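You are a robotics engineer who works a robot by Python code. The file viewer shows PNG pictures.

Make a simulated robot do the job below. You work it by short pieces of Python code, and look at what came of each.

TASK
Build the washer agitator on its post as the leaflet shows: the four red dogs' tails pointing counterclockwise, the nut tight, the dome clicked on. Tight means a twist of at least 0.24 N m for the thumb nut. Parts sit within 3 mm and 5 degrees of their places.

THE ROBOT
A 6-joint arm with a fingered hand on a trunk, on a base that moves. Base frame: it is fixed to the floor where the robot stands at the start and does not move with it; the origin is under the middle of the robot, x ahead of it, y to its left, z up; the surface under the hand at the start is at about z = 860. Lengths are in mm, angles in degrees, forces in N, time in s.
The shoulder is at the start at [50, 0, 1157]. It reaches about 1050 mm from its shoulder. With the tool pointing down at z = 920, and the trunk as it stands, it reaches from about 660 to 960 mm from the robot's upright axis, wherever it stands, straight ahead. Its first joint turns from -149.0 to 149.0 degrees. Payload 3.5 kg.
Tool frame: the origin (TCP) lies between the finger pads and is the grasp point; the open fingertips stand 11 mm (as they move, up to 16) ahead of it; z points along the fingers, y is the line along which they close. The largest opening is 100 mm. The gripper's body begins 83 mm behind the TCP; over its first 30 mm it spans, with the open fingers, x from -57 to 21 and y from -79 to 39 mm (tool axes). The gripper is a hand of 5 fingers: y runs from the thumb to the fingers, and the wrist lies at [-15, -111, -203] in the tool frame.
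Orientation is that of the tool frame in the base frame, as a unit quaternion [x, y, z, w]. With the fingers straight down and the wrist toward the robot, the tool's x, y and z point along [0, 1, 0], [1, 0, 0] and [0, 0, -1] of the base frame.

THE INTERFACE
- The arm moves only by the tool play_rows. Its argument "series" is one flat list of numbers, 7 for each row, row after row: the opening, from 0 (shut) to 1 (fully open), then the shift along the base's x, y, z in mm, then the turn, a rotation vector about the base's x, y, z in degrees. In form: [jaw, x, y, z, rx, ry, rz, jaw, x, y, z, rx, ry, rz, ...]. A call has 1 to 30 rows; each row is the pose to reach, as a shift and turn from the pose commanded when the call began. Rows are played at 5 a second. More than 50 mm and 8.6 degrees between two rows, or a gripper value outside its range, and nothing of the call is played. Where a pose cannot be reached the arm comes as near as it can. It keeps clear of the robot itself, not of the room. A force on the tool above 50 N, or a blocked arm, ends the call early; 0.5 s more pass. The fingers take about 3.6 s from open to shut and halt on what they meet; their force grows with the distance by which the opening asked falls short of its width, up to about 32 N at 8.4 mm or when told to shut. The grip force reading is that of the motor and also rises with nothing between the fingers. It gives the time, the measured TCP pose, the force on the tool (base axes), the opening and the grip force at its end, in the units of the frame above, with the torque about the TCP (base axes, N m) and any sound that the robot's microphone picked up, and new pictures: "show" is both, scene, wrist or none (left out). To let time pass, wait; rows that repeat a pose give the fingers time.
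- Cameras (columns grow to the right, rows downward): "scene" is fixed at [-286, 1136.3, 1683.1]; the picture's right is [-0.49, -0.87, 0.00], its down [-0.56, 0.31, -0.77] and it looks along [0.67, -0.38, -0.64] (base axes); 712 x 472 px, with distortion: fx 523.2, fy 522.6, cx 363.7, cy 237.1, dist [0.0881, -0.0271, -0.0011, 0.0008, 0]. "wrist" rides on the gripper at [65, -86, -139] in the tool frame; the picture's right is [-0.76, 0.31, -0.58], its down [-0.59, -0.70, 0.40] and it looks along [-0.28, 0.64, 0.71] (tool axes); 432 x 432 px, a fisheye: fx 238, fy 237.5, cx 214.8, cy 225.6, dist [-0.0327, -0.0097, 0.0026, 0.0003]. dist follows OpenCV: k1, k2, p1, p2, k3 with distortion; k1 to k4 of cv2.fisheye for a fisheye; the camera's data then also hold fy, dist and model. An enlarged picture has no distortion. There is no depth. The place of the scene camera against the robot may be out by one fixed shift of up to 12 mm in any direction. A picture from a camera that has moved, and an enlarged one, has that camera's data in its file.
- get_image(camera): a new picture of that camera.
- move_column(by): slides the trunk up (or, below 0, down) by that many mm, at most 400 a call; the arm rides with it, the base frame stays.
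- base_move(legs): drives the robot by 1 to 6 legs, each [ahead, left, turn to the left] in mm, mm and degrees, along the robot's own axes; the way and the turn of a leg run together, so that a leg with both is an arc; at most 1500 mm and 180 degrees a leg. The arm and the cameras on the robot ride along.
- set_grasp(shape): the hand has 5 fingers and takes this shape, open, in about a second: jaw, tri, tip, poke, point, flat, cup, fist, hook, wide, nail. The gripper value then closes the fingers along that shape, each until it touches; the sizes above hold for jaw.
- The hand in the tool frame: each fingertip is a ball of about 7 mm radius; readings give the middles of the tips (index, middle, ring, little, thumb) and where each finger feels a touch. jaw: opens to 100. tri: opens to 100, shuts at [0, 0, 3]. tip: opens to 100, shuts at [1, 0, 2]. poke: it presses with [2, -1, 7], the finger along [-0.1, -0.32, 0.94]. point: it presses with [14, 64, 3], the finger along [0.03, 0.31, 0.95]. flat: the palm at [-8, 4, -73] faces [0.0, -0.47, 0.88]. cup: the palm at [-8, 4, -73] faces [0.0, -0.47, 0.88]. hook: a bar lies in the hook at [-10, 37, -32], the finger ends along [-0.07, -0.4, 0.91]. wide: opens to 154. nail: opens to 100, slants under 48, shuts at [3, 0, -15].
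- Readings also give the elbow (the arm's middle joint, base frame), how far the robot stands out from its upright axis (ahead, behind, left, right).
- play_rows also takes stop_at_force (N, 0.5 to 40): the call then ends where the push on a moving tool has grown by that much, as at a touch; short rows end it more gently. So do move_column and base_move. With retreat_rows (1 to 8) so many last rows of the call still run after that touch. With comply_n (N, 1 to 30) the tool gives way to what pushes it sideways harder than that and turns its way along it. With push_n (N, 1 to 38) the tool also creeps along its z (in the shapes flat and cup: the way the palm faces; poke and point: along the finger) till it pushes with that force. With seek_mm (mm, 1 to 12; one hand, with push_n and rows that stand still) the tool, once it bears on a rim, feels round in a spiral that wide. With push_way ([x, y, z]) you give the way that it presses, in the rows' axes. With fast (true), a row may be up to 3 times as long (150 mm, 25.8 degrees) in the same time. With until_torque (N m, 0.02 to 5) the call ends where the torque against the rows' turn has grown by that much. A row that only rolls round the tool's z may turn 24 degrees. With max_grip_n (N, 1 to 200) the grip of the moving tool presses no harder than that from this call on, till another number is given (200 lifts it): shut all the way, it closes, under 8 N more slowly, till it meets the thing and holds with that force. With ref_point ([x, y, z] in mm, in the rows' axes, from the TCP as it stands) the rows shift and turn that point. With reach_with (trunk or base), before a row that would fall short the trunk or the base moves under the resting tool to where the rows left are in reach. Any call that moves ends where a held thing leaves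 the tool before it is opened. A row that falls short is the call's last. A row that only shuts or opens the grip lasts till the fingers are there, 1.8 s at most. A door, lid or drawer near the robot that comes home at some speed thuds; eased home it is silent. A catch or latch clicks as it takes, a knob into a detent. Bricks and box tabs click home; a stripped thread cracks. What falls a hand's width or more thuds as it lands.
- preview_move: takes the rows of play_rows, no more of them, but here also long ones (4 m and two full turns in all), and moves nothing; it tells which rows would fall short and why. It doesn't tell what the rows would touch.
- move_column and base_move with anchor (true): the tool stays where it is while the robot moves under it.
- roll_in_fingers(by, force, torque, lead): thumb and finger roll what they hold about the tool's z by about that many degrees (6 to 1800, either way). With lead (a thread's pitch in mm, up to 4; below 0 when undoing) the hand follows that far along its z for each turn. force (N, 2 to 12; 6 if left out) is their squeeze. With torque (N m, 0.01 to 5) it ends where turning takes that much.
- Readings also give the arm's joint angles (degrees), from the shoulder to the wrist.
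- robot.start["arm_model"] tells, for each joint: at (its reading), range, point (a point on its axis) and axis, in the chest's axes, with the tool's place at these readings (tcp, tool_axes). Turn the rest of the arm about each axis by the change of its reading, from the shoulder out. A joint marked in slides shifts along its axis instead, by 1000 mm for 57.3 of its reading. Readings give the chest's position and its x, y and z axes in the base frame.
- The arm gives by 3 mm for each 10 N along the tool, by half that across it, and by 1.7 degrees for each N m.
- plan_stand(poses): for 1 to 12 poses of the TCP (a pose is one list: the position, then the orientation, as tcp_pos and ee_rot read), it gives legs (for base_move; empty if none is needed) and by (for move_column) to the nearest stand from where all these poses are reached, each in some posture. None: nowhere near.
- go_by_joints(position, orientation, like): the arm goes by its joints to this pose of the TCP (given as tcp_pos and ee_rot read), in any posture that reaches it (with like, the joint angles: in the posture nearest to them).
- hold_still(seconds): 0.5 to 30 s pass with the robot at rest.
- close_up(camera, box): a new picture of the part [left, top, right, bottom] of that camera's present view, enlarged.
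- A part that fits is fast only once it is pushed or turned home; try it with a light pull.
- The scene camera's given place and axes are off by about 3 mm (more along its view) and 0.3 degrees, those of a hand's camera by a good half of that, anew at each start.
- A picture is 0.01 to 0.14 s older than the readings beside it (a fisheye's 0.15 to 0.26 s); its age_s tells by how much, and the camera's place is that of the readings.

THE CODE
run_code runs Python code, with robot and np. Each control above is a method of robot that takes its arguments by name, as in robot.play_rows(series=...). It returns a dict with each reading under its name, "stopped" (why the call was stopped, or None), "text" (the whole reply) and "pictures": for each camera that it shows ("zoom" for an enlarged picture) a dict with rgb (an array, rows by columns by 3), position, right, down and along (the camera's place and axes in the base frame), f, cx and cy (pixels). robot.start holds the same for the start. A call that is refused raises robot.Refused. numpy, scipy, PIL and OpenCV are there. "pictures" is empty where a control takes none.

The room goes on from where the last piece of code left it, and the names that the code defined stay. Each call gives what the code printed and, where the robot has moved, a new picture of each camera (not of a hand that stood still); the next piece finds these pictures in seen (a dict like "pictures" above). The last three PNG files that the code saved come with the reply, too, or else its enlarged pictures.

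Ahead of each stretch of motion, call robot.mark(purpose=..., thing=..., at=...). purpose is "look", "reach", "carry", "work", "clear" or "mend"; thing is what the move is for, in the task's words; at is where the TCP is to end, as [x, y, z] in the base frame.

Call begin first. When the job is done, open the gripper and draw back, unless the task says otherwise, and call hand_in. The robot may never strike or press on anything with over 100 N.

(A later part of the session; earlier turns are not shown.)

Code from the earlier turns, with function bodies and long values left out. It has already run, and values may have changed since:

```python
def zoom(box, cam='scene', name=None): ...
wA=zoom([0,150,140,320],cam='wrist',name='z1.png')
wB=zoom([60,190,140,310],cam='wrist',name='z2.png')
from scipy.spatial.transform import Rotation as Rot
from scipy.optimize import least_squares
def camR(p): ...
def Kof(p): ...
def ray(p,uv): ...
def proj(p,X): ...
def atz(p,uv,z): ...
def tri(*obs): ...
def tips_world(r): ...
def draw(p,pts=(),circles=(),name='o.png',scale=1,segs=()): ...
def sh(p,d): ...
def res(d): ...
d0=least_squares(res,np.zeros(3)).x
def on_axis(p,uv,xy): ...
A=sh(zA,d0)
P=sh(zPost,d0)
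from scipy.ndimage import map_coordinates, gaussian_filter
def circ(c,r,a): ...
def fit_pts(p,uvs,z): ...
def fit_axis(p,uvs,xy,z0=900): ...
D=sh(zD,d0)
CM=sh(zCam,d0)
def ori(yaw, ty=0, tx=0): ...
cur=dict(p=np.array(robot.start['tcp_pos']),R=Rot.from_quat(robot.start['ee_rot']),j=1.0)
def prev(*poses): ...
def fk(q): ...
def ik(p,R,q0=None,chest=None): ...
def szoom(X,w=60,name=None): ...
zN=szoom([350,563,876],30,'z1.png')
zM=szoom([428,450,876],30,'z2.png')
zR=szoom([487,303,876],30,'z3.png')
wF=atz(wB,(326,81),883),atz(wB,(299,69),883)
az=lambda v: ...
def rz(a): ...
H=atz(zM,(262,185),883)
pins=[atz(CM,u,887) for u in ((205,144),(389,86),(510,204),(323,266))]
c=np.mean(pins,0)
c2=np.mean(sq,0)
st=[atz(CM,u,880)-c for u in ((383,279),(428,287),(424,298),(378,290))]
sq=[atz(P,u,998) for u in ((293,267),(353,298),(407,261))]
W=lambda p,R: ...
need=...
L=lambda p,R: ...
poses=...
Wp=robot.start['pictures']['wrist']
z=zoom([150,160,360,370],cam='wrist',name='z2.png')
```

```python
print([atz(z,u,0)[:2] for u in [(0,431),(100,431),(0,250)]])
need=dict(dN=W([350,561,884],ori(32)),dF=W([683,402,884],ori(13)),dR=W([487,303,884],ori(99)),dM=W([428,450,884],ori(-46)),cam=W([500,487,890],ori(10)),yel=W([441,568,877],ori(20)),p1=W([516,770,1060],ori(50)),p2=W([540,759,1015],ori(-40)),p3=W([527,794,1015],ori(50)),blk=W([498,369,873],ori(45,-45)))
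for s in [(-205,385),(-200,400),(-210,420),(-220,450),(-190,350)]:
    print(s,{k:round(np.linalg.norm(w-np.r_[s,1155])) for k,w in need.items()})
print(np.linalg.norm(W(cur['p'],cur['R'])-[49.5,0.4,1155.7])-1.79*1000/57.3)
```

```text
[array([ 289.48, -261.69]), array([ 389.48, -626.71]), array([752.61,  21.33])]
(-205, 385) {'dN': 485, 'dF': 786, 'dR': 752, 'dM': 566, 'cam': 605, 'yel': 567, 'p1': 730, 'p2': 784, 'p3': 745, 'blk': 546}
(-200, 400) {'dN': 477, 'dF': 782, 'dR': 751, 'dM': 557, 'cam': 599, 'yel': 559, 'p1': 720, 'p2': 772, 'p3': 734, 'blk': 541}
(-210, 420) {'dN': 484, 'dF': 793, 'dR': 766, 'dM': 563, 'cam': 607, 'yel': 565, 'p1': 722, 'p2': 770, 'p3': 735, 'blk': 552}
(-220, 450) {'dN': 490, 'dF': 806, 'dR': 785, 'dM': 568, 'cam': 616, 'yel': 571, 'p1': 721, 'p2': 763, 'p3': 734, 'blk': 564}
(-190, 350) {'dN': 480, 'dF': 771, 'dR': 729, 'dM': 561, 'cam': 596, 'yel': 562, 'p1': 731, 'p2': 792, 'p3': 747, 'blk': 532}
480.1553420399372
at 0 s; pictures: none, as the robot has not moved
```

```python
robot.mark(purpose='reach',thing='black ring',at=[188,675,1272])
r=robot.base_move(legs=[[-262,385,0]]);print(r['text'])
last=r;cur.update(p=np.array(r['tcp_pos']),R=Rot.from_quat(r['ee_rot']))
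```

```text
t: 3.5
tcp_pos: [189.5, 674.7, 1271.6]
ee_rot: [0.707, 0.707, 0.0, 0.001]
ft_force: [-0.5, -0.4, 0.9]
torque: [0.0, -0.02, -0.01]
width: 100.0
grasp_force: 0.1
shape: jaw
fingertips: [[5.4, 55.3, 0.0], [-10.9, 57.0, 3.9], [-28.6, 57.2, -0.9], [-43.3, 53.4, -20.5], [-0.3, -58.0, 2.9]]
joint angles: [-43.0, 128.7, 0.0, 1.8, -24.6, -98.9, 32.6]
elbow: [21.6, 602.8, 1413.4]
trunk travel left (down, up): [-652.0, 58.0]
robot x, y, heading: [-265.0, 383.7, 0.0]
stands out: [523.0, 346.0, 373.0, 312.0]
chest position: [-263.0, 385.9, 1156.3]
chest axes: [[1.0, 0.0016, 0.0009], [-0.0016, 1.0, -0.001], [-0.0009, 0.001, 1.0]]
at 3 s; pictures: scene, wrist
```

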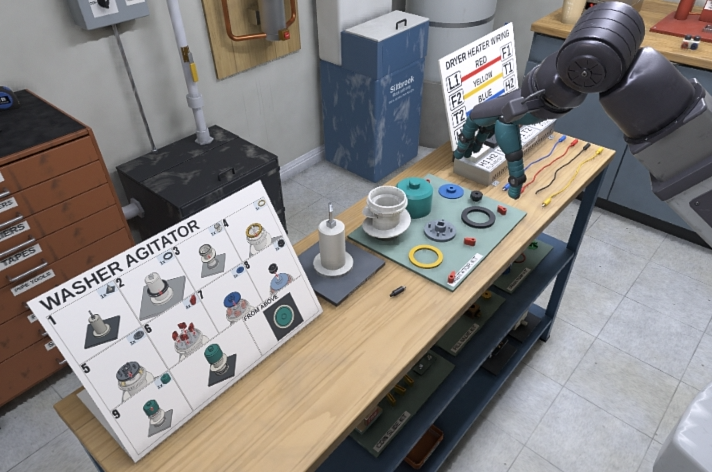

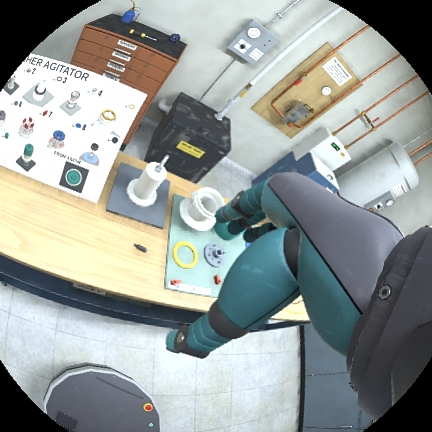

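```python
w2a=zoom([110,145,185,220],cam='wrist');draw(w2a,name='z1.png',scale=2)
w2b=zoom([160,225,235,300],cam='wrist');draw(w2b,name='z2.png',scale=2)
zH2=zoom([420,60,630,200]);draw(sh(zH2,d0),pts=list(tips_world(last))+[cur['p']+cur['R'].apply(v) for v in ([0,0,0],[0,0,-73],[0,0,-83],[65,-86,-139])],name='z3.png',scale=1.5)
```

```text
at 3 s; pictures: z1.png, z2.png, z3.png
```

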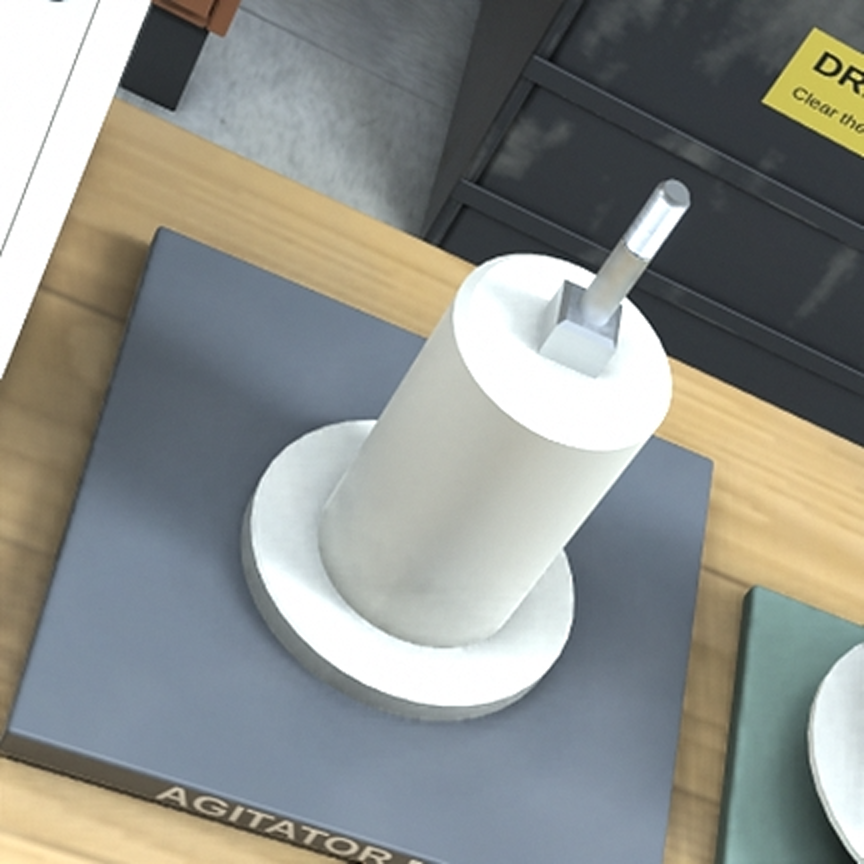

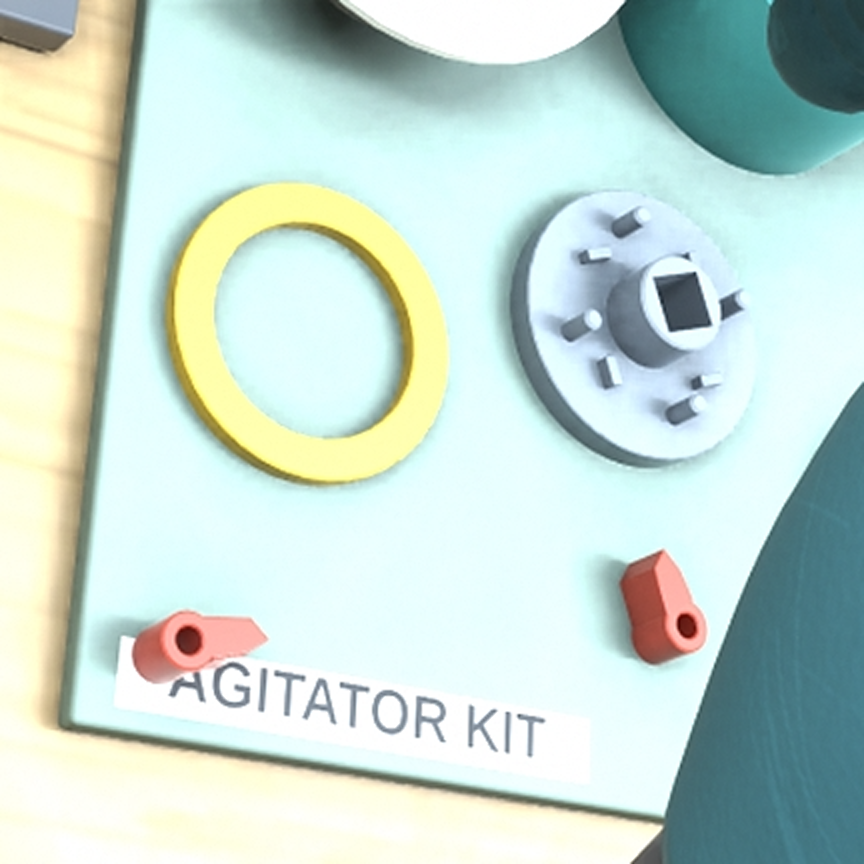

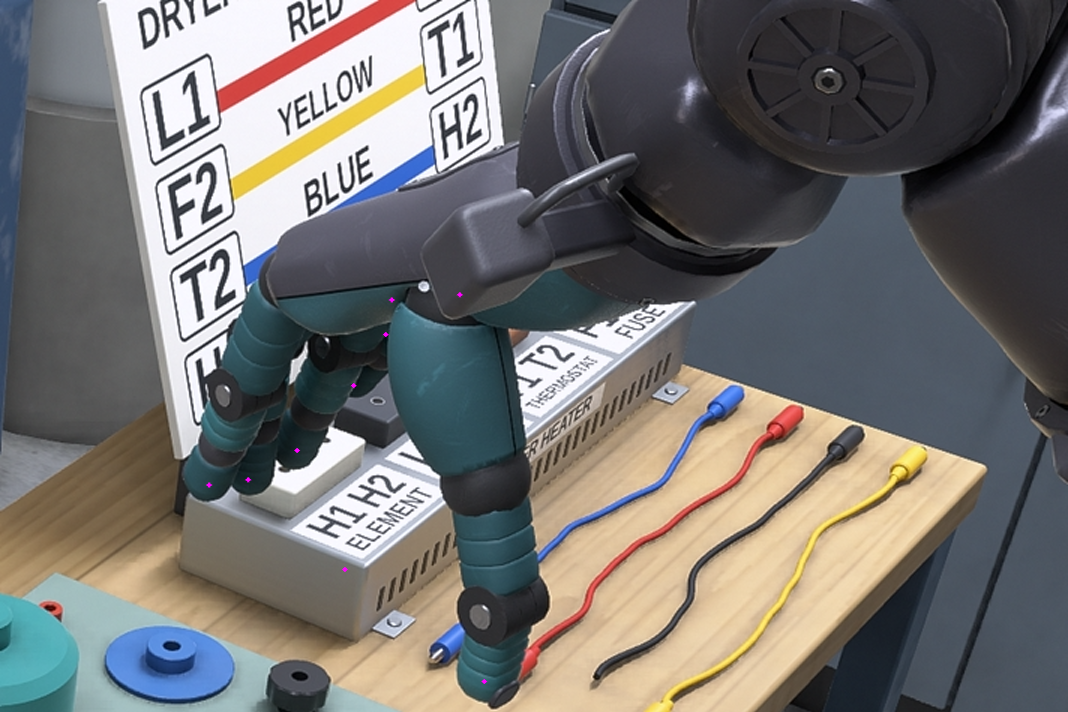

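```python
h2=lambda u,v:((u+0.5)/2-0.5,(v+0.5)/2-0.5)
print('stud',tri((P,(340,54)),(w2a,h2(675,193))))
print('flange',tri((A,(347.5,291)),(w2a,h2(412,563))))
print('dogN',tri((zN,(355,227)),(w2b,h2(188,640))))
print('dogM',tri((zM,(402,211)),(w2b,h2(687,626))),tri((wA,(217,296)),(w2b,h2(687,626))))
print('cam',tri((D,(152,394)),(w2b,h2(682,302))),tri((wB,(28,182)),(w2b,h2(682,302))))
from scipy.spatial.transform import Slerp
def brief(r):
    t=r['text'].split('\n');print(' | '.join(l for l in t if not l.startswith(('elbow','trunk','robot x','stands','chest'))))
def play(rows,show='none',quiet=False,**kw):
    """rows: list of (jaw,pos,Rot) absolute"""
    global last
    s=[]
    for j,p,R in rows: s+=[float(j)]+list(np.array(p,float)-cur['p'])+list((R*cur['R'].inv()).as_rotvec(degrees=True))
    if show!='none': kw['show']=show
    r=robot.play_rows(series=[float(v) for v in s],**kw);last=r
    if r['stopped'] or 'push_n' in kw or 'comply_n' in kw: cur.update(p=np.array(r['tcp_pos']),R=Rot.from_quat(r['ee_rot']),j=rows[-1][0])
    else: cur.update(j=rows[-1][0],p=np.array(rows[-1][1],float),R=rows[-1][2])
    if not quiet: brief(r);print('stopped:',r['stopped'],'err',np.array(r['tcp_pos'])-cur['p'],(Rot.from_quat(r['ee_rot'])*cur['R'].inv()).as_rotvec(degrees=True))
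    return r
def path(wps,step=35,rstep=6.5,blend=30,jaw=None):
    """smooth path through waypoints [(pos,Rot)], eased at both ends"""
    Ps=[cur['p']]+[np.array(p,float) for p,R in wps];Rs=[cur['R']]+[R for p,R in wps]
    d=[max(np.linalg.norm(Ps[i+1]-Ps[i])/step,np.degrees((Rs[i+1]*Rs[i].inv()).magnitude())/rstep,1e-3) for i in range(len(wps))]
    s=np.r_[0,np.cumsum(d)];sl=Slerp(s,Rot.concatenate(Rs));Ps=np.array(Ps)
    n=int(np.ceil(s[-1]+1.0));v=np.ones(n)
    if n>2: v[0]=0.55;v[-1]=0.45
    ts=np.cumsum(v)/v.sum()*s[-1];rows=[]
    for t in ts:
        t=min(t,s[-1]);b=min(blend/step,t,s[-1]-t);tt=np.clip(np.linspace(t-b,t+b,9),0,s[-1])
        p=np.array([np.interp(tt,s,Ps[:,k]).mean() for k in range(3)])
        rows.append((cur['j'] if jaw is None else jaw,p,sl(tt).mean()))
    return rows
def check(rows):
    q=None;bad=[];qs=[]
    for i,(j,p,R) in enumerate(rows):
        q,ok=ik(p,R,q);qs.append(q)
        if not ok: bad.append(i)
    qs=np.array(qs);print(len(rows),'rows; bad',bad,'min',qs.min(0),'max',qs.max(0));return not bad
rows=path([([370,560,1150],ori(15,-15)),([498,369,935],ori(40,-45))],step=42);check(rows)
Rb=ori(40,-45);print(np.array([498,369,877])+Rb.apply(np.array(last['fingertips']+[[65,-86,-139],[-15,-111,-203]])))
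```

```text
stud (array([ 522.87,  766.95, 1039.95]), [1.11, 1.11])
flange (array([519.73, 768.14, 875.28]), [1.0, 1.0])
dogN (array([348.89, 563.62, 878.92]), [0.76, 0.76])
dogM (array([425.99, 442.81, 879.34]), [0.75, 0.75]) (array([422.69, 446.03, 885.24]), [0.93, 0.93])
cam (array([502.42, 482.3 , 889.67]), [1.1, 1.1]) (array([498.47, 484.94, 894.98]), [1.19, 1.19])
15 rows; bad [] min [-41.11  82.88   0.     1.59 -23.97 -96.86 -48.72] max [ -1.49 127.08   0.     3.64  -8.52 -27.61  29.99]
[[ 537.91  407.47  873.18]
 [ 548.39  397.62  881.95]
 [ 554.41  390.76  897.86]
 [ 549.27  390.97  922.11]
 [ 455.02  329.98  875.16]
 [ 339.4   424.22  929.33]
 [ 327.52  399.49 1031.15]]
at 3 s; pictures: none, as the robot has not moved
```

```python
robot.mark(purpose='reach',thing='black ring',at=[498,369,877])
rows=path([([370,560,1150],ori(15,-15)),([498,369,915],ori(40,-45))],step=42)
r=play(rows)
def wzoom(X,w=70,name=None,scale=2):
    R=Rot.from_quat(last['ee_rot']);Rs=Rot.from_quat(robot.start['ee_rot']);W0=robot.start['pictures']['wrist'];M=R*Rs.inv()
    p=dict(W0);p['position']=np.array(last['tcp_pos'])+M.apply(W0['position']-np.array(robot.start['tcp_pos']))
    for k in('right','down','along'):p[k]=M.apply(W0[k])
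    u=proj(p,X)[0];b=np.clip([u[0]-w/2,u[1]-w/2,u[0]+w/2,u[1]+w/2],0,432)
    z=zoom([float(v) for v in b],cam='wrist');z['tcp']=np.array(last['tcp_pos']);z['Rt']=R
    if name: draw(z,name=name,scale=scale)
    return z
w3=wzoom([498,369,874],130);draw(w3,circles=[([498.2,369.5,874.5],42),([498.2,369.5,874.5],29)],pts=list(tips_world(last))+[[481.6,301.3,883],[564.3,323.4,887.6],[626.7,358.1,880.6]],name='z1.png',scale=2)
s3=szoom([498,369,890],110);draw(s3,pts=tips_world(last),name='z2.png')
```

```text
t: 6.9 | tcp_pos: [499.1, 368.5, 915.2] | ee_rot: [0.391, 0.838, -0.162, 0.345] | ft_force: [-0.3, -1.0, -0.3] | torque: [0.01, 0.01, -0.01] | width: 100.0 | grasp_force: 0.0 | shape: jaw | fingertips: [[5.4, 55.3, 0.0], [-10.9, 57.0, 3.9], [-28.6, 57.2, -0.9], [-42.3, 54.0, -20.1], [-0.3, -58.0, 2.9]] | joint angles: [-1.3, 81.0, 0.0, 3.9, -8.5, -25.9, -48.6] | joints allow a turn about the tool's z of: [0.0, -150.0]
stopped: None err [ 1.1 -0.5  0.2] [ 0.09  0.2  -0.07]
at 7 s; pictures: scene, wrist, z1.png, z2.png
```

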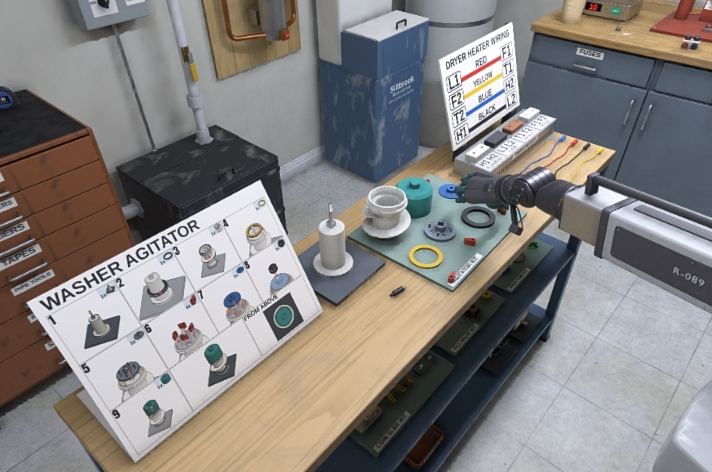

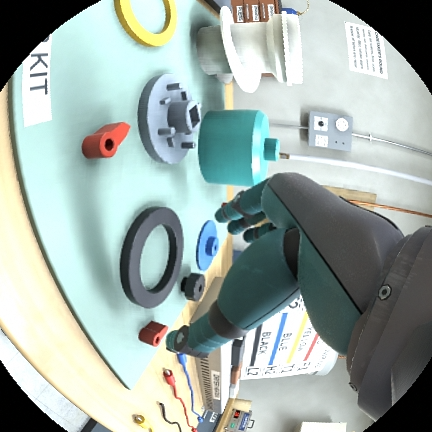

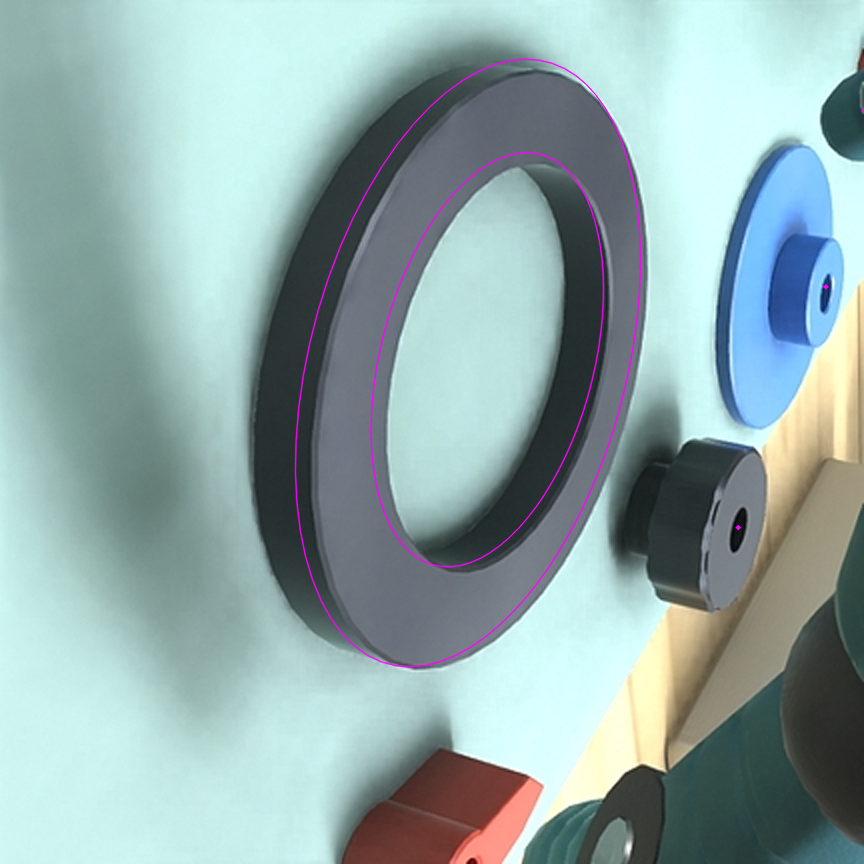

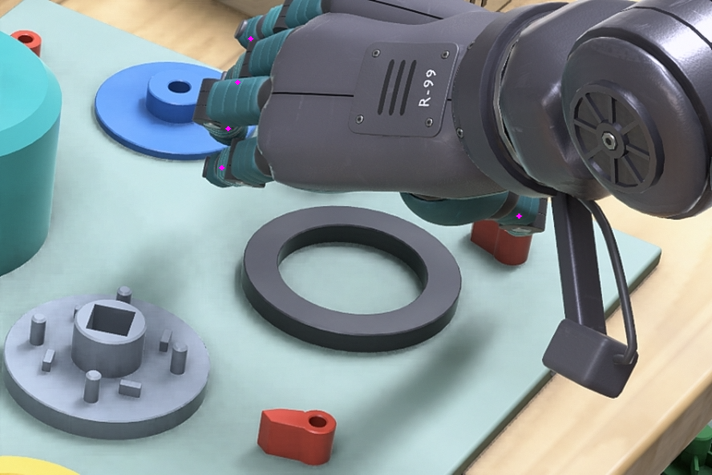

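```python
def edges(p,Pw,Pn,rng=6,sig=0.8,minmag=2.0):
    """for model points Pw with outward neighbours Pn, find strongest edge along the image normal"""
    im=gaussian_filter(p['rgb'].astype(float),(sig,sig,0));u=proj(p,Pw);t=proj(p,Pn)-u;t/=np.linalg.norm(t,axis=1)[:,None];n=np.c_[t[:,1],-t[:,0]]
    ss=np.arange(-rng,rng+.01,.25);out=[];keep=[]
    for i,(a,b) in enumerate(zip(u,n)):
        q=a+ss[:,None]*b
        if q.min()<1 or q[:,0].max()>im.shape[1]-2 or q[:,1].max()>im.shape[0]-2: continue
        v=np.stack([map_coordinates(im[...,k],[q[:,1],q[:,0]],order=1) for k in range(3)],1)
        g=np.linalg.norm(v[4:]-v[:-4],axis=1);k=g.argmax()
        if g[k]>minmag and 0<k<len(g)-1: out.append(q[k+2]);keep.append(i)
    return np.array(out),keep
def circle_edges(p,c,r,a0=0,a1=360,rng=6,n=72,it=3):
    c=np.array(c,float)
    for k in range(it):
        a=np.radians(np.linspace(a0,a1,n,endpoint=False));E,_=edges(p,circ(c,r,a),circ(c,r,a+.01),rng if k==0 else max(2.5,rng/2/k))
        Q=np.array([atz(p,u,c[2]) for u in E])
        s=least_squares(lambda v:np.linalg.norm(Q[:,:2]-v[:2],axis=1)-v[2],[c[0],c[1],r],loss='cauchy',f_scale=0.15);c[:2]=s.x[:2];r=s.x[2]
    g=abs(s.fun)<0.4
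    return E[g],c,round(r,2),int(g.sum())
def fit_multi(obs,c,r,fix_r=False):
    rs=[(np.array(p['position']),np.array([ray(p,u)[1] for u in E])) for p,E in obs]
    def f(v): return np.concatenate([np.linalg.norm((o+d*((v[2]-o[2])/d[:,2])[:,None])[:,:2]-v[:2],axis=1)-(r if fix_r else v[3]) for o,d in rs])
    s=least_squares(f,np.r_[c,r],loss='soft_l1',f_scale=0.3);return s.x,round(float(np.std(s.fun)),2)
e1=circle_edges(w3,[498,369,876],29,rng=6);e2=circle_edges(D,[498.2,369.5,874.7],29,rng=5);e3=circle_edges(wB,[497,369.5,875],29,rng=5)
print(e1[1:],e2[1:],e3[1:]);print(fit_multi([(w3,e1[0]),(D,e2[0])],[498,369,875],29),fit_multi([(w3,e1[0]),(wB,e3[0])],[498,369,875],29))
w3b=wzoom([470,470,885],130,'z1.png');w3c=wzoom([565,600,920],130,'z2.png');w3d=wzoom([620,487,910],100,'z3.png')
```

```text
(array([498.26, 368.79, 876.  ]), np.float64(28.13), 53) (array([498.57, 368.78, 874.7 ]), np.float64(29.1), 53) (array([497.87, 370.34, 875.  ]), np.float64(28.87), 51)
(array([498.68, 368.83, 875.41,  28.7 ]), 0.8) (array([497.25, 369.34, 876.62,  28.13]), 0.61)
at 7 s; pictures: z1.png, z2.png, z3.png
```

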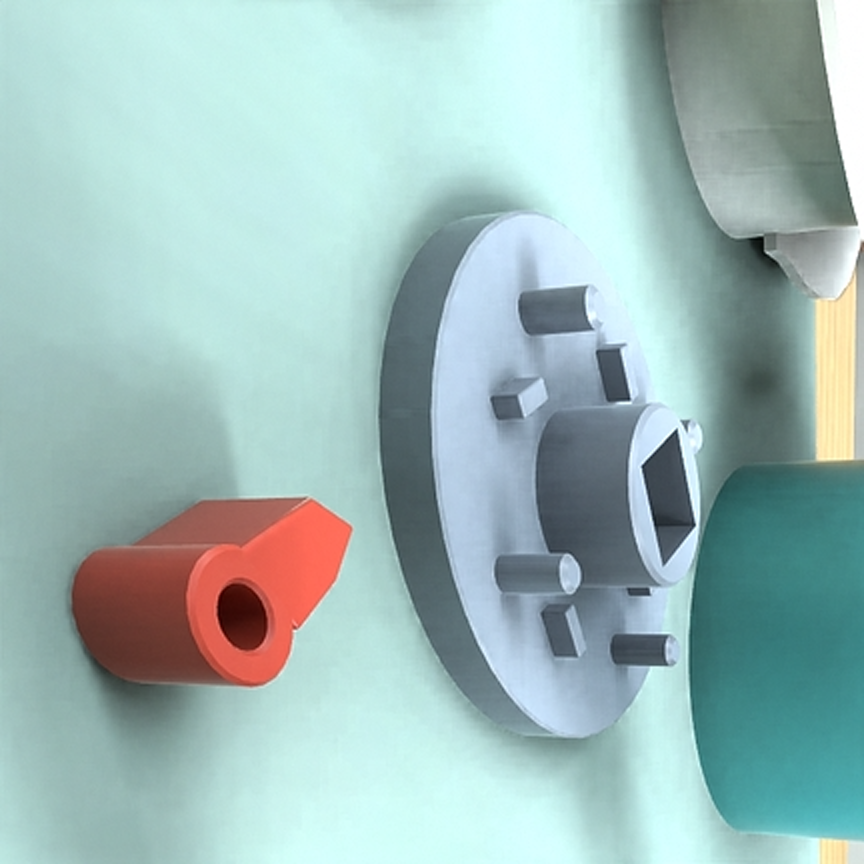

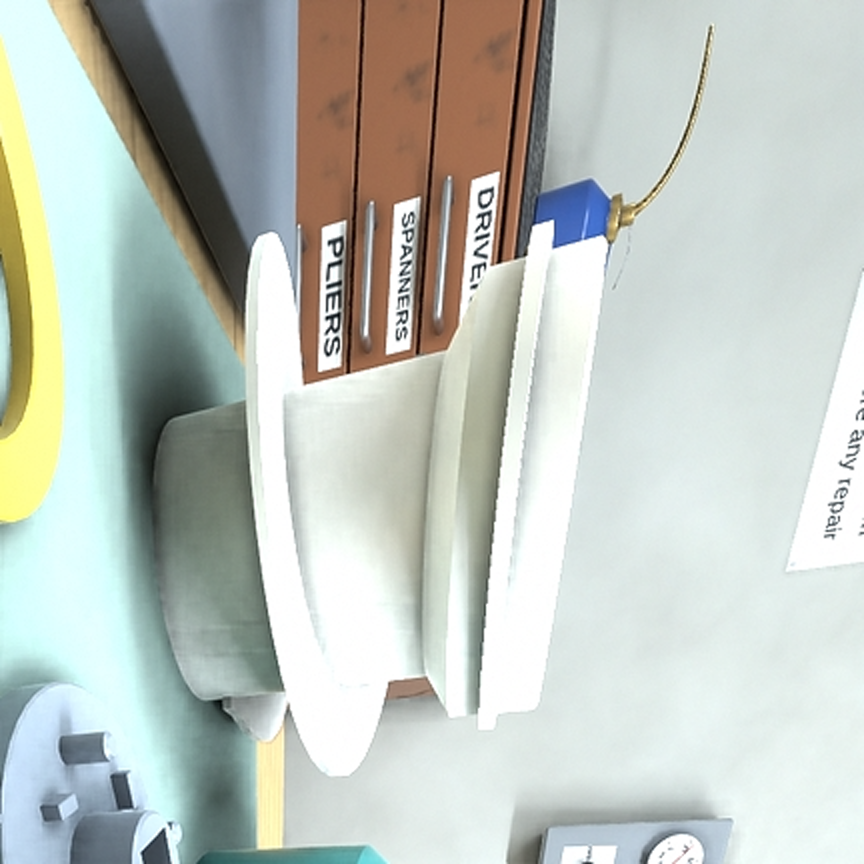

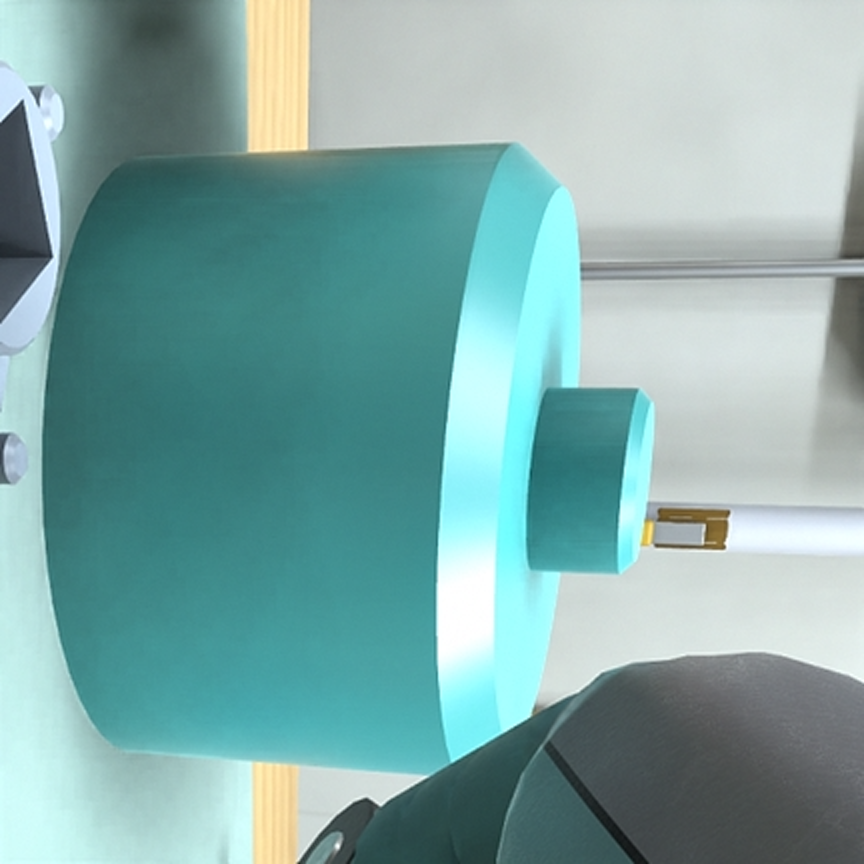

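```python
ti=np.array([5.5,48,0.5]);tt=np.array([-0.3,-50,3.0]);mid=(ti+tt)/2
tx=least_squares(lambda v:ori(40,-45,v[0]).apply(ti-tt)[2],[0]).x[0];print(tx)
Rb=ori(40,-45,tx);pg=np.array([498.3,368.9,873.0])-Rb.apply(mid)-[0.8,-0.4,0]
r=play([(1,pg+[0,0,22],Rb),(1,pg+[0,0,6],Rb)],quiet=True)
r=play([(1,pg+[0,0,dz],Rb) for dz in (4,2.5,1.5,0.5)],stop_at_force=2.5)
print(tips_world(last))
w4=wzoom([498,369,874],190,'z1.png')
```

```text
-1.3639970916791984
t: 9.3 | tcp_pos: [499.2, 368.7, 880.1] | ee_rot: [0.396, 0.835, -0.153, 0.35] | ft_force: [0.5, -1.3, 1.6] | torque: [-0.05, 0.03, 0.03] | width: 99.6 | grasp_force: 0.0 | shape: jaw | fingertips: [[5.4, 55.3, 0.0], [-10.9, 57.0, 3.9], [-28.6, 57.2, -0.9], [-42.3, 54.0, -20.1], [-0.6, -57.9, 3.3]] | touch: [-, -, -, -, [3.2, -64.9, 10.0]] | joint angles: [-1.1, 76.9, 0.0, 4.2, -9.1, -20.8, -47.3] | joints allow a turn about the tool's z of: [0.0, -150.0] | stopped in row 4: the force on the tool changed by as much as was asked; the commanded pose now lies on the row's line, as far along as the tool got
stopped: stopped in row 4: the force on the tool changed by as much as was asked; the commanded pose now lies on the row's line, as far along as the tool got err [0. 0. 0.] [0. 0. 0.]
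[[539.31 407.06 877.49]
 [549.62 397.03 886.27]
 [555.36 389.91 902.16]
 [550.05 390.5  925.36]
 [456.5  329.58 876.93]]
at 9 s; pictures: scene, wrist, z1.png
```

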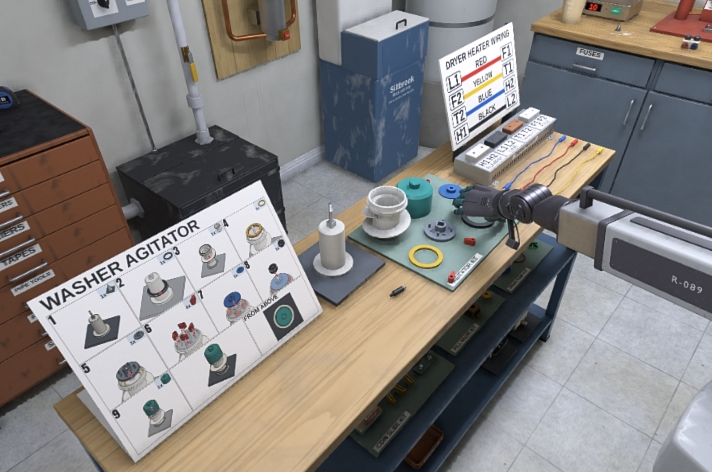

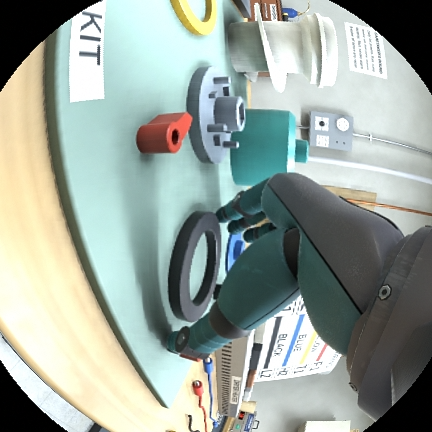

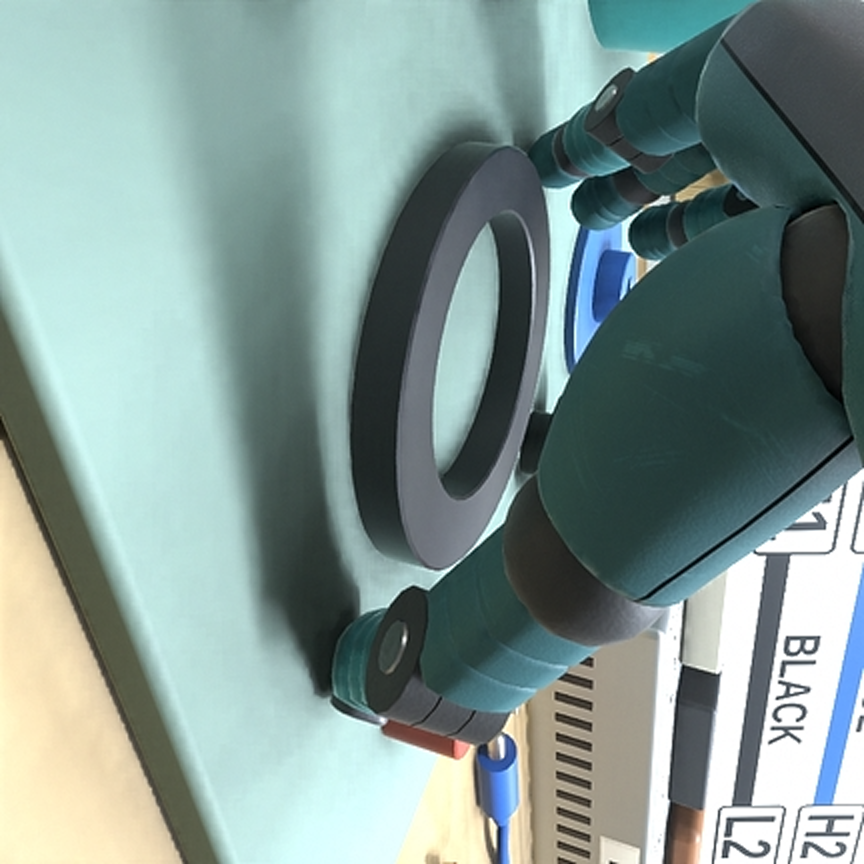

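```python
Rb=ori(40,-45,-0.4);pg=np.array([498.3,368.9,0])-Rb.apply(mid)-[0.8,-0.4,0];pg[2]=879.1
r=play([(0.86,pg,Rb),(0.77,pg,Rb),(0.77,pg,Rb)],max_grip_n=7)
print(tips_world(last))
w4=wzoom([498,369,874],190,'z1.png')
```

```text
t: 11.0 | tcp_pos: [496.4, 370.1, 878.9] | ee_rot: [0.389, 0.837, -0.155, 0.351] | ft_force: [-1.0, -0.3, 3.1] | mean force: [-1.01, -0.64, 4.01] | torque: [-0.01, -0.01, 0.02] | width: 70.1 | grasp_force: 4.0 | shape: jaw | fingertips: [[4.7, 50.7, 1.2], [-10.4, 42.8, 4.1], [-26.8, 44.4, 1.3], [-42.6, 44.6, -15.7], [-1.6, -41.3, 2.9]] | touch: [[8.0, 49.3, 0.8], -, -, -, [-1.0, -39.7, 5.9]] | joint angles: [-1.2, 76.8, 0.0, 4.1, -8.8, -20.8, -48.1] | joints allow a turn about the tool's z of: [0.0, -150.0]
stopped: None err [-2.24  0.63 -0.2 ] [ 0.14 -0.38  0.47]
[[533.41 404.92 875.41]
 [535.56 390.05 883.96]
 [542.85 383.67 897.58]
 [542.18 384.29 920.77]
 [467.06 340.88 877.43]]
at 11 s; pictures: scene, wrist, z1.png
```

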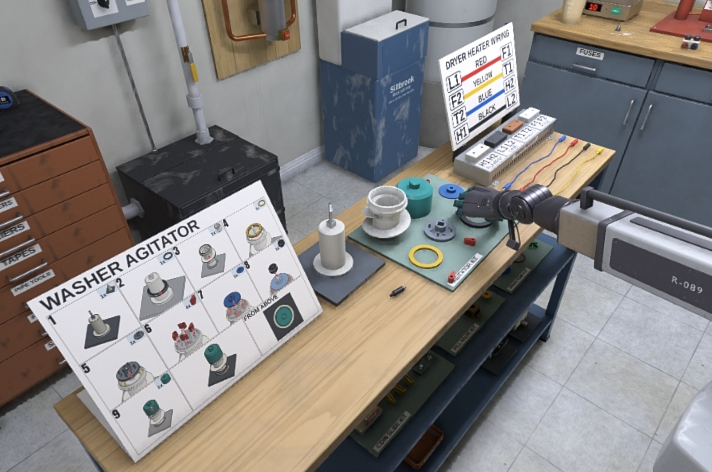

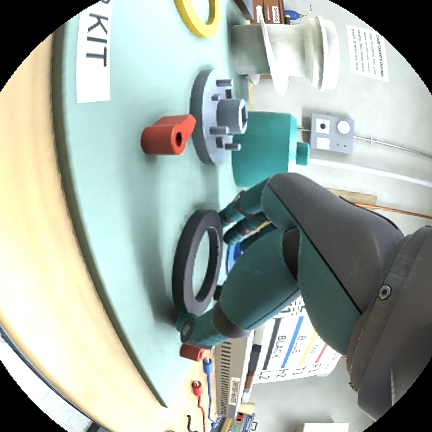

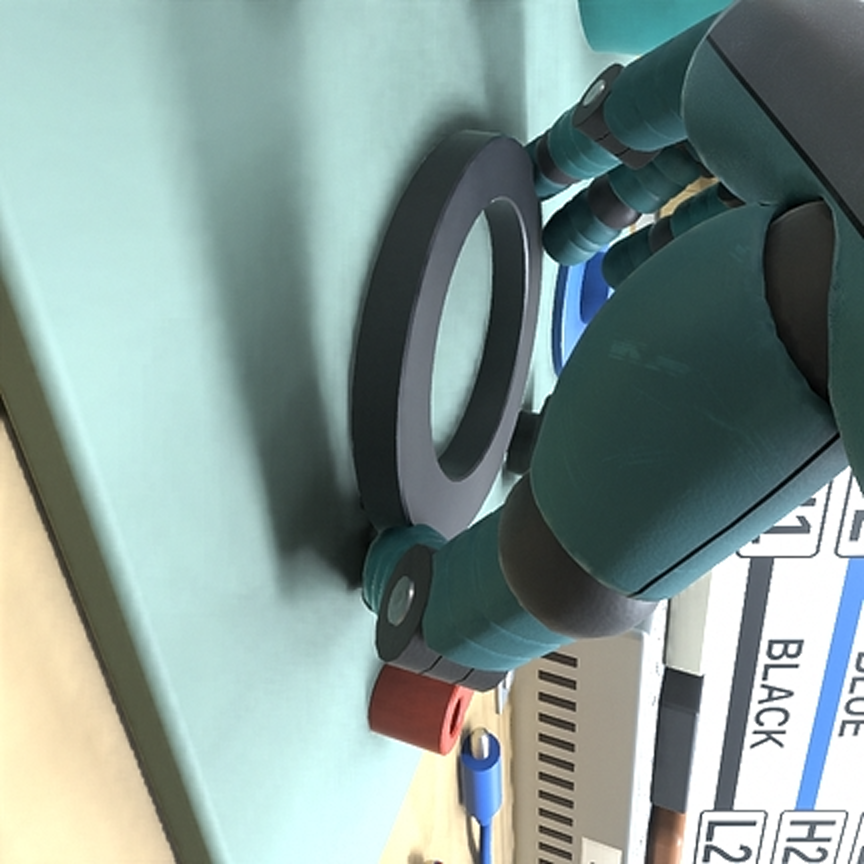

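```python
pg_old=np.array([498.3,368.9,873.0])-ori(40,-45,tx).apply(mid)-[0.8,-0.4,0]
cur['p']=cur['p']-np.r_[np.array([499.2,368.7])-pg_old[:2],0]
cur['R']=(Rb*Rot.from_quat([0.396,0.835,-0.153,0.35]).inv())*ori(40,-45,tx)
print(cur['p'],np.array(last['tcp_pos'])-cur['p'],(Rot.from_quat(last['ee_rot'])*cur['R'].inv()).as_rotvec(degrees=True))
import re
def play(rows,show='none',quiet=False,**kw):
    global last
    s=[];off=np.array(last['tcp_pos'])-cur['p']
    for j,p,R in rows: s+=[float(j)]+list(np.array(p,float)-cur['p'])+list((R*cur['R'].inv()).as_rotvec(degrees=True))
    if show!='none': kw['show']=show
    r=robot.play_rows(series=[float(v) for v in s],**kw);last=r
    m=np.array(r['tcp_pos']);Rm=Rot.from_quat(r['ee_rot'])
    k=re.search(r'row (\d+)',r['stopped'] or '')
    if 'comply_n' in kw or 'seek_mm' in kw: cur.update(p=m,R=rows[-1][2],j=rows[-1][0])
    elif k:
        k=int(k.group(1))-1;a=(cur['j'],cur['p'],cur['R']) if k==0 else rows[k-1];b=rows[k]
        d=np.array(b[1],float)-a[1];w=(b[2]*a[2].inv()).as_rotvec()
        if np.linalg.norm(w)>0.02: t=((Rm*a[2].inv()).as_rotvec()@w)/(w@w)
        elif np.linalg.norm(d)>0.05: t=((m-a[1])@d)/(d@d)
        else: t=1
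        cur.update(j=b[0],p=np.array(a[1])+d*t,R=Rot.from_rotvec(w*t)*a[2])
    else: cur.update(j=rows[-1][0],p=np.array(rows[-1][1],float),R=rows[-1][2])
    if 'push_n' in kw and 'seek_mm' not in kw:
        d=np.array(kw.get('push_way',cur['R'].apply([0,0,1])),float);cur['p']=cur['p']+d*((m-cur['p'])@d)
    if not quiet or r['stopped']: brief(r);print('err',m-cur['p'],(Rm*cur['R'].inv()).as_rotvec(degrees=True))
    return r
tw=tips_world(last)
wt=wzoom(tw[4],80);draw(wt,pts=[tw[4]],name='z1.png',scale=2)
wi=wzoom(tw[0],70);draw(wi,pts=tw[:2],name='z2.png',scale=2)
s=szoom([498,369,875],70,'z3.png')
```

```text
[498.03 370.2  879.1 ] [-1.63 -0.1  -0.2 ] [ 0.13 -0.23  0.24]
at 11 s; pictures: z1.png, z2.png, z3.png
```

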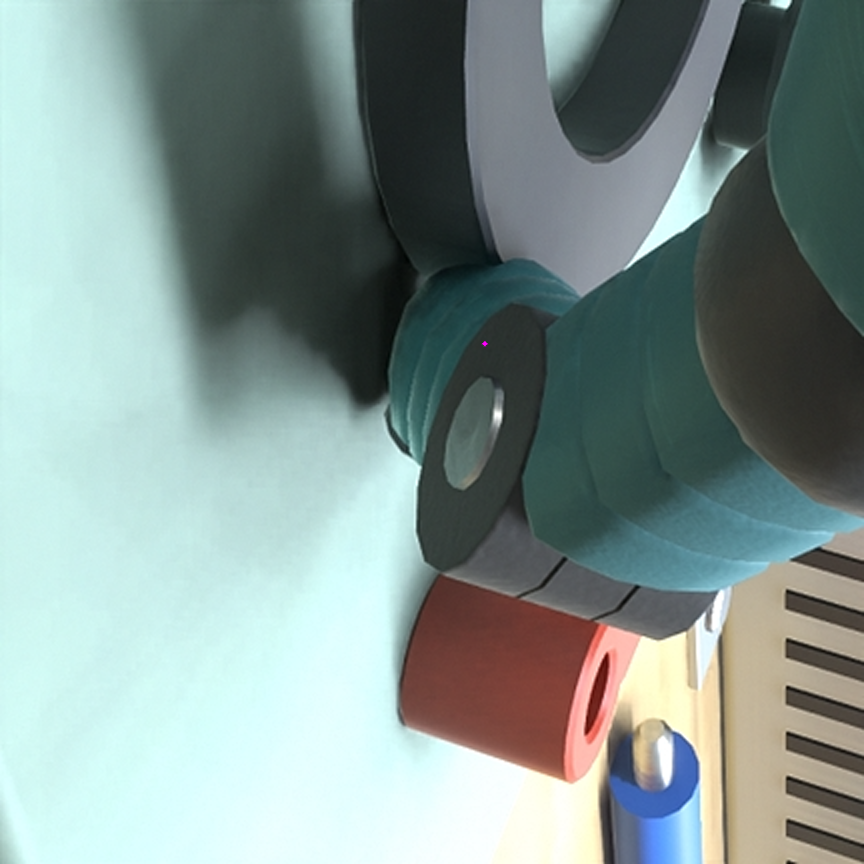

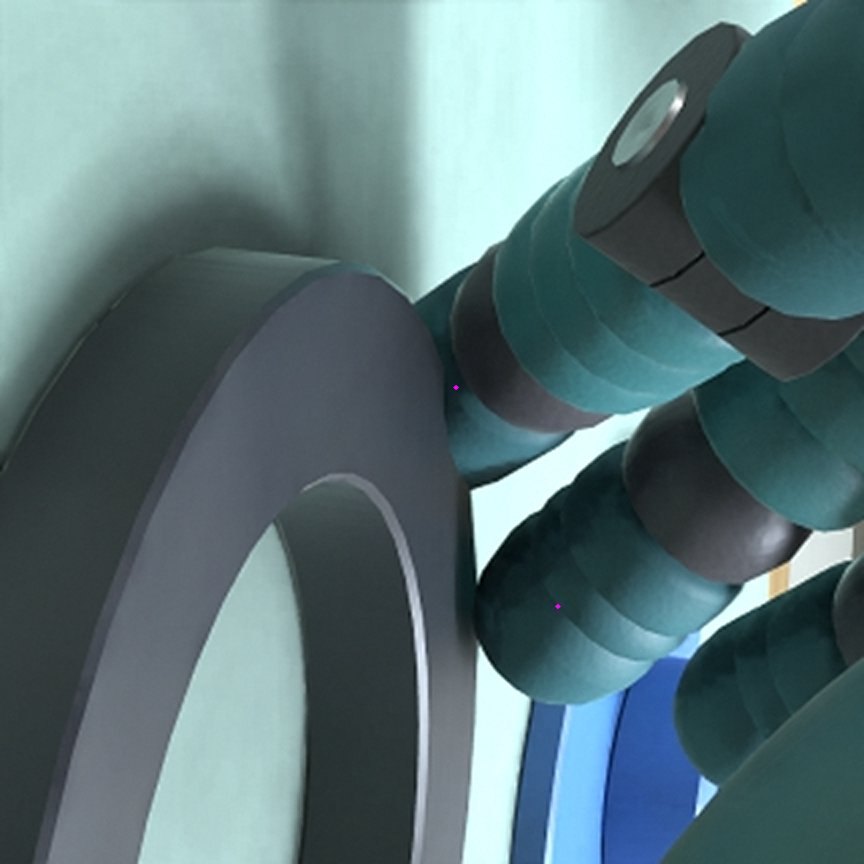

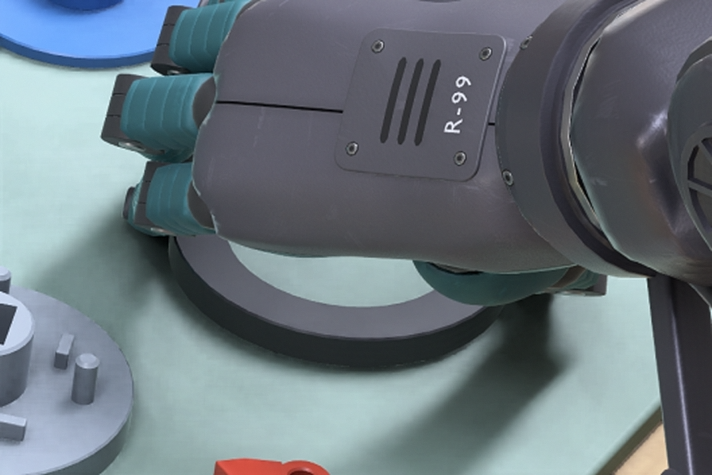

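```python
robot.mark(purpose='carry',thing='black ring',at=[518,769,905])
p=cur['p'].copy();R=cur['R']
r=play([(0.77,p+[0,0,dz],R) for dz in (4,10,18,25)])
w5=wzoom(cur['p'],190,'z1.png')
s=szoom([498,369,890],80,'z3.png')
```

```text
t: 12.2 | tcp_pos: [497.6, 368.9, 903.7] | ee_rot: [0.389, 0.838, -0.155, 0.35] | ft_force: [-0.8, -0.2, -0.4] | torque: [-0.02, 0.0, 0.02] | width: 71.9 | grasp_force: 0.0 | shape: jaw | fingertips: [[5.6, 44.6, 2.6], [-11.6, 45.1, 4.3], [-27.1, 45.5, 0.7], [-42.8, 44.4, -15.8], [-1.6, -46.2, 2.6]] | joint angles: [-1.2, 79.4, 0.0, 3.9, -7.7, -23.4, -49.3] | joints allow a turn about the tool's z of: [0.0, -150.0] | stopped in row 4: the held thing left the tool; the commanded pose is now the measured one
err [-0.43 -1.3   0.  ] [ 0.2  -0.09  0.26]
at 12 s; pictures: scene, wrist, z1.png, z3.png
```

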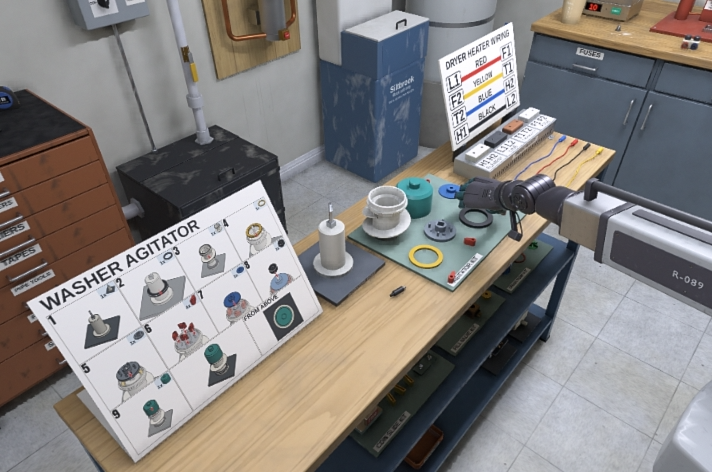

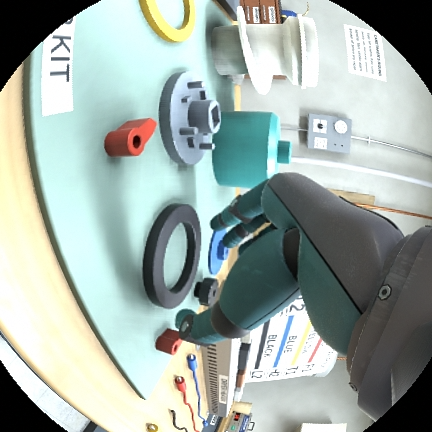

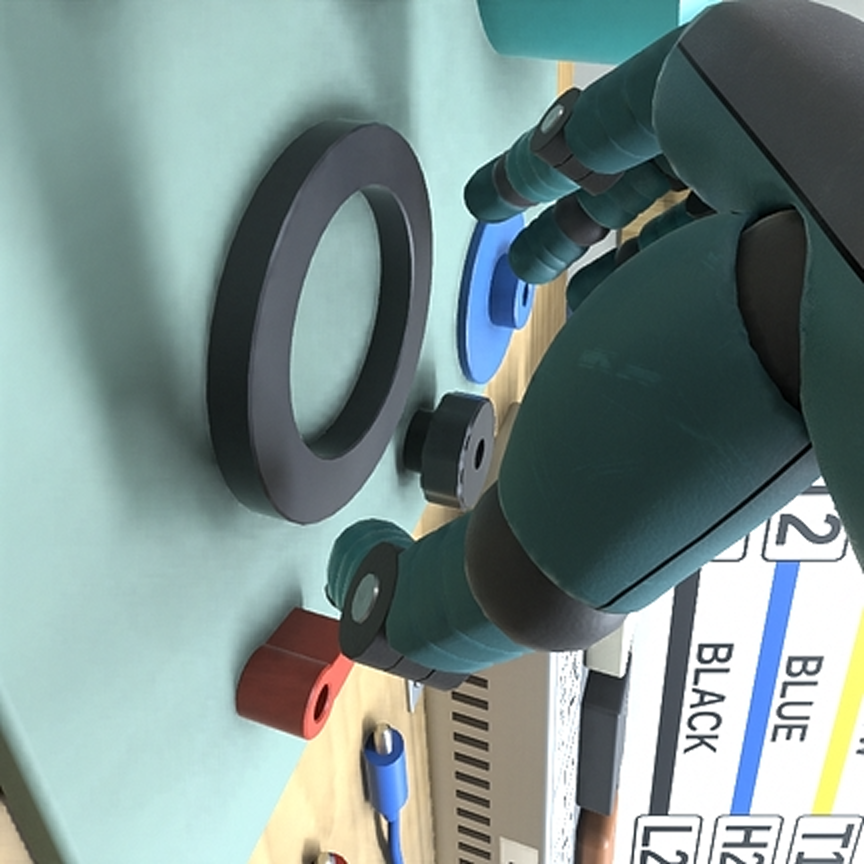

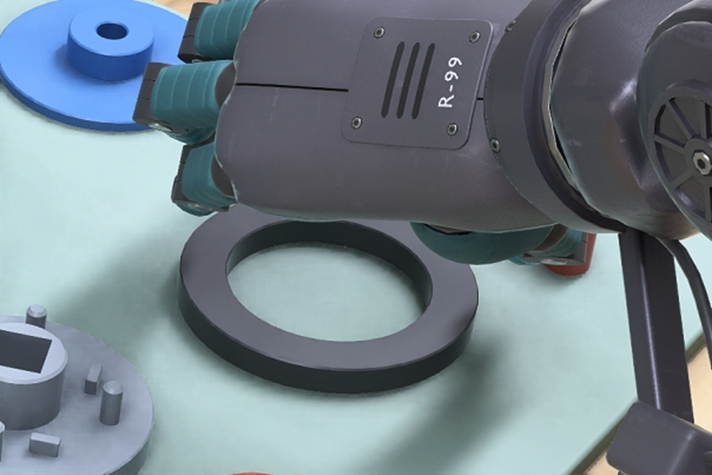

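```python
cur.update(p=np.array(last['tcp_pos']),R=Rot.from_quat(last['ee_rot']))
print(atz(s,(328,281),875.5))
c=atz(s,(328,281),875.5)
e2=circle_edges(s,c,29,rng=5);print(e2[1:],circle_edges(s,e2[1],42,20,250,rng=4)[1:])
for nm,w in(('held',w4),('now',w5)):
    for z in (874,875,876,877):
        pts={'held':[(492,198),(526,290),(455,481),(432,390),(455,255),(503,410)],'now':[(368,184),(405,270),(322,460),(290,365),(320,230),(380,395)]}[nm]
        print(nm,z,fit_pts(w,[h2(*u) for u in pts],z))
draw(w4,circles=[([499,372,876],42),([499,372,876],29),([499,372,868],42)],pts=tw,name='z1.png',scale=2)
```

```text
[500.28 375.15 875.5 ]
(array([501.37, 374.17, 875.5 ]), np.float64(29.12), 63) (array([501.67, 373.9 , 875.5 ]), np.float64(41.81), 56)
held 874 (array([510.1 , 370.29, 874.  ]), np.float64(30.55), 0.81)
held 875 (array([507.01, 371.23, 875.  ]), np.float64(30.01), 0.79)
held 876 (array([503.92, 372.18, 876.  ]), np.float64(29.46), 0.78)
held 877 (array([500.83, 373.12, 877.  ]), np.float64(28.92), 0.77)
now 874 (array([512.75, 370.55, 874.  ]), np.float64(29.94), 1.14)
now 875 (array([510.61, 371.2 , 875.  ]), np.float64(29.57), 1.13)
now 876 (array([508.46, 371.84, 876.  ]), np.float64(29.2), 1.11)
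now 877 (array([506.32, 372.48, 877.  ]), np.float64(28.84), 1.1)
at 12 s; pictures: z1.png
```

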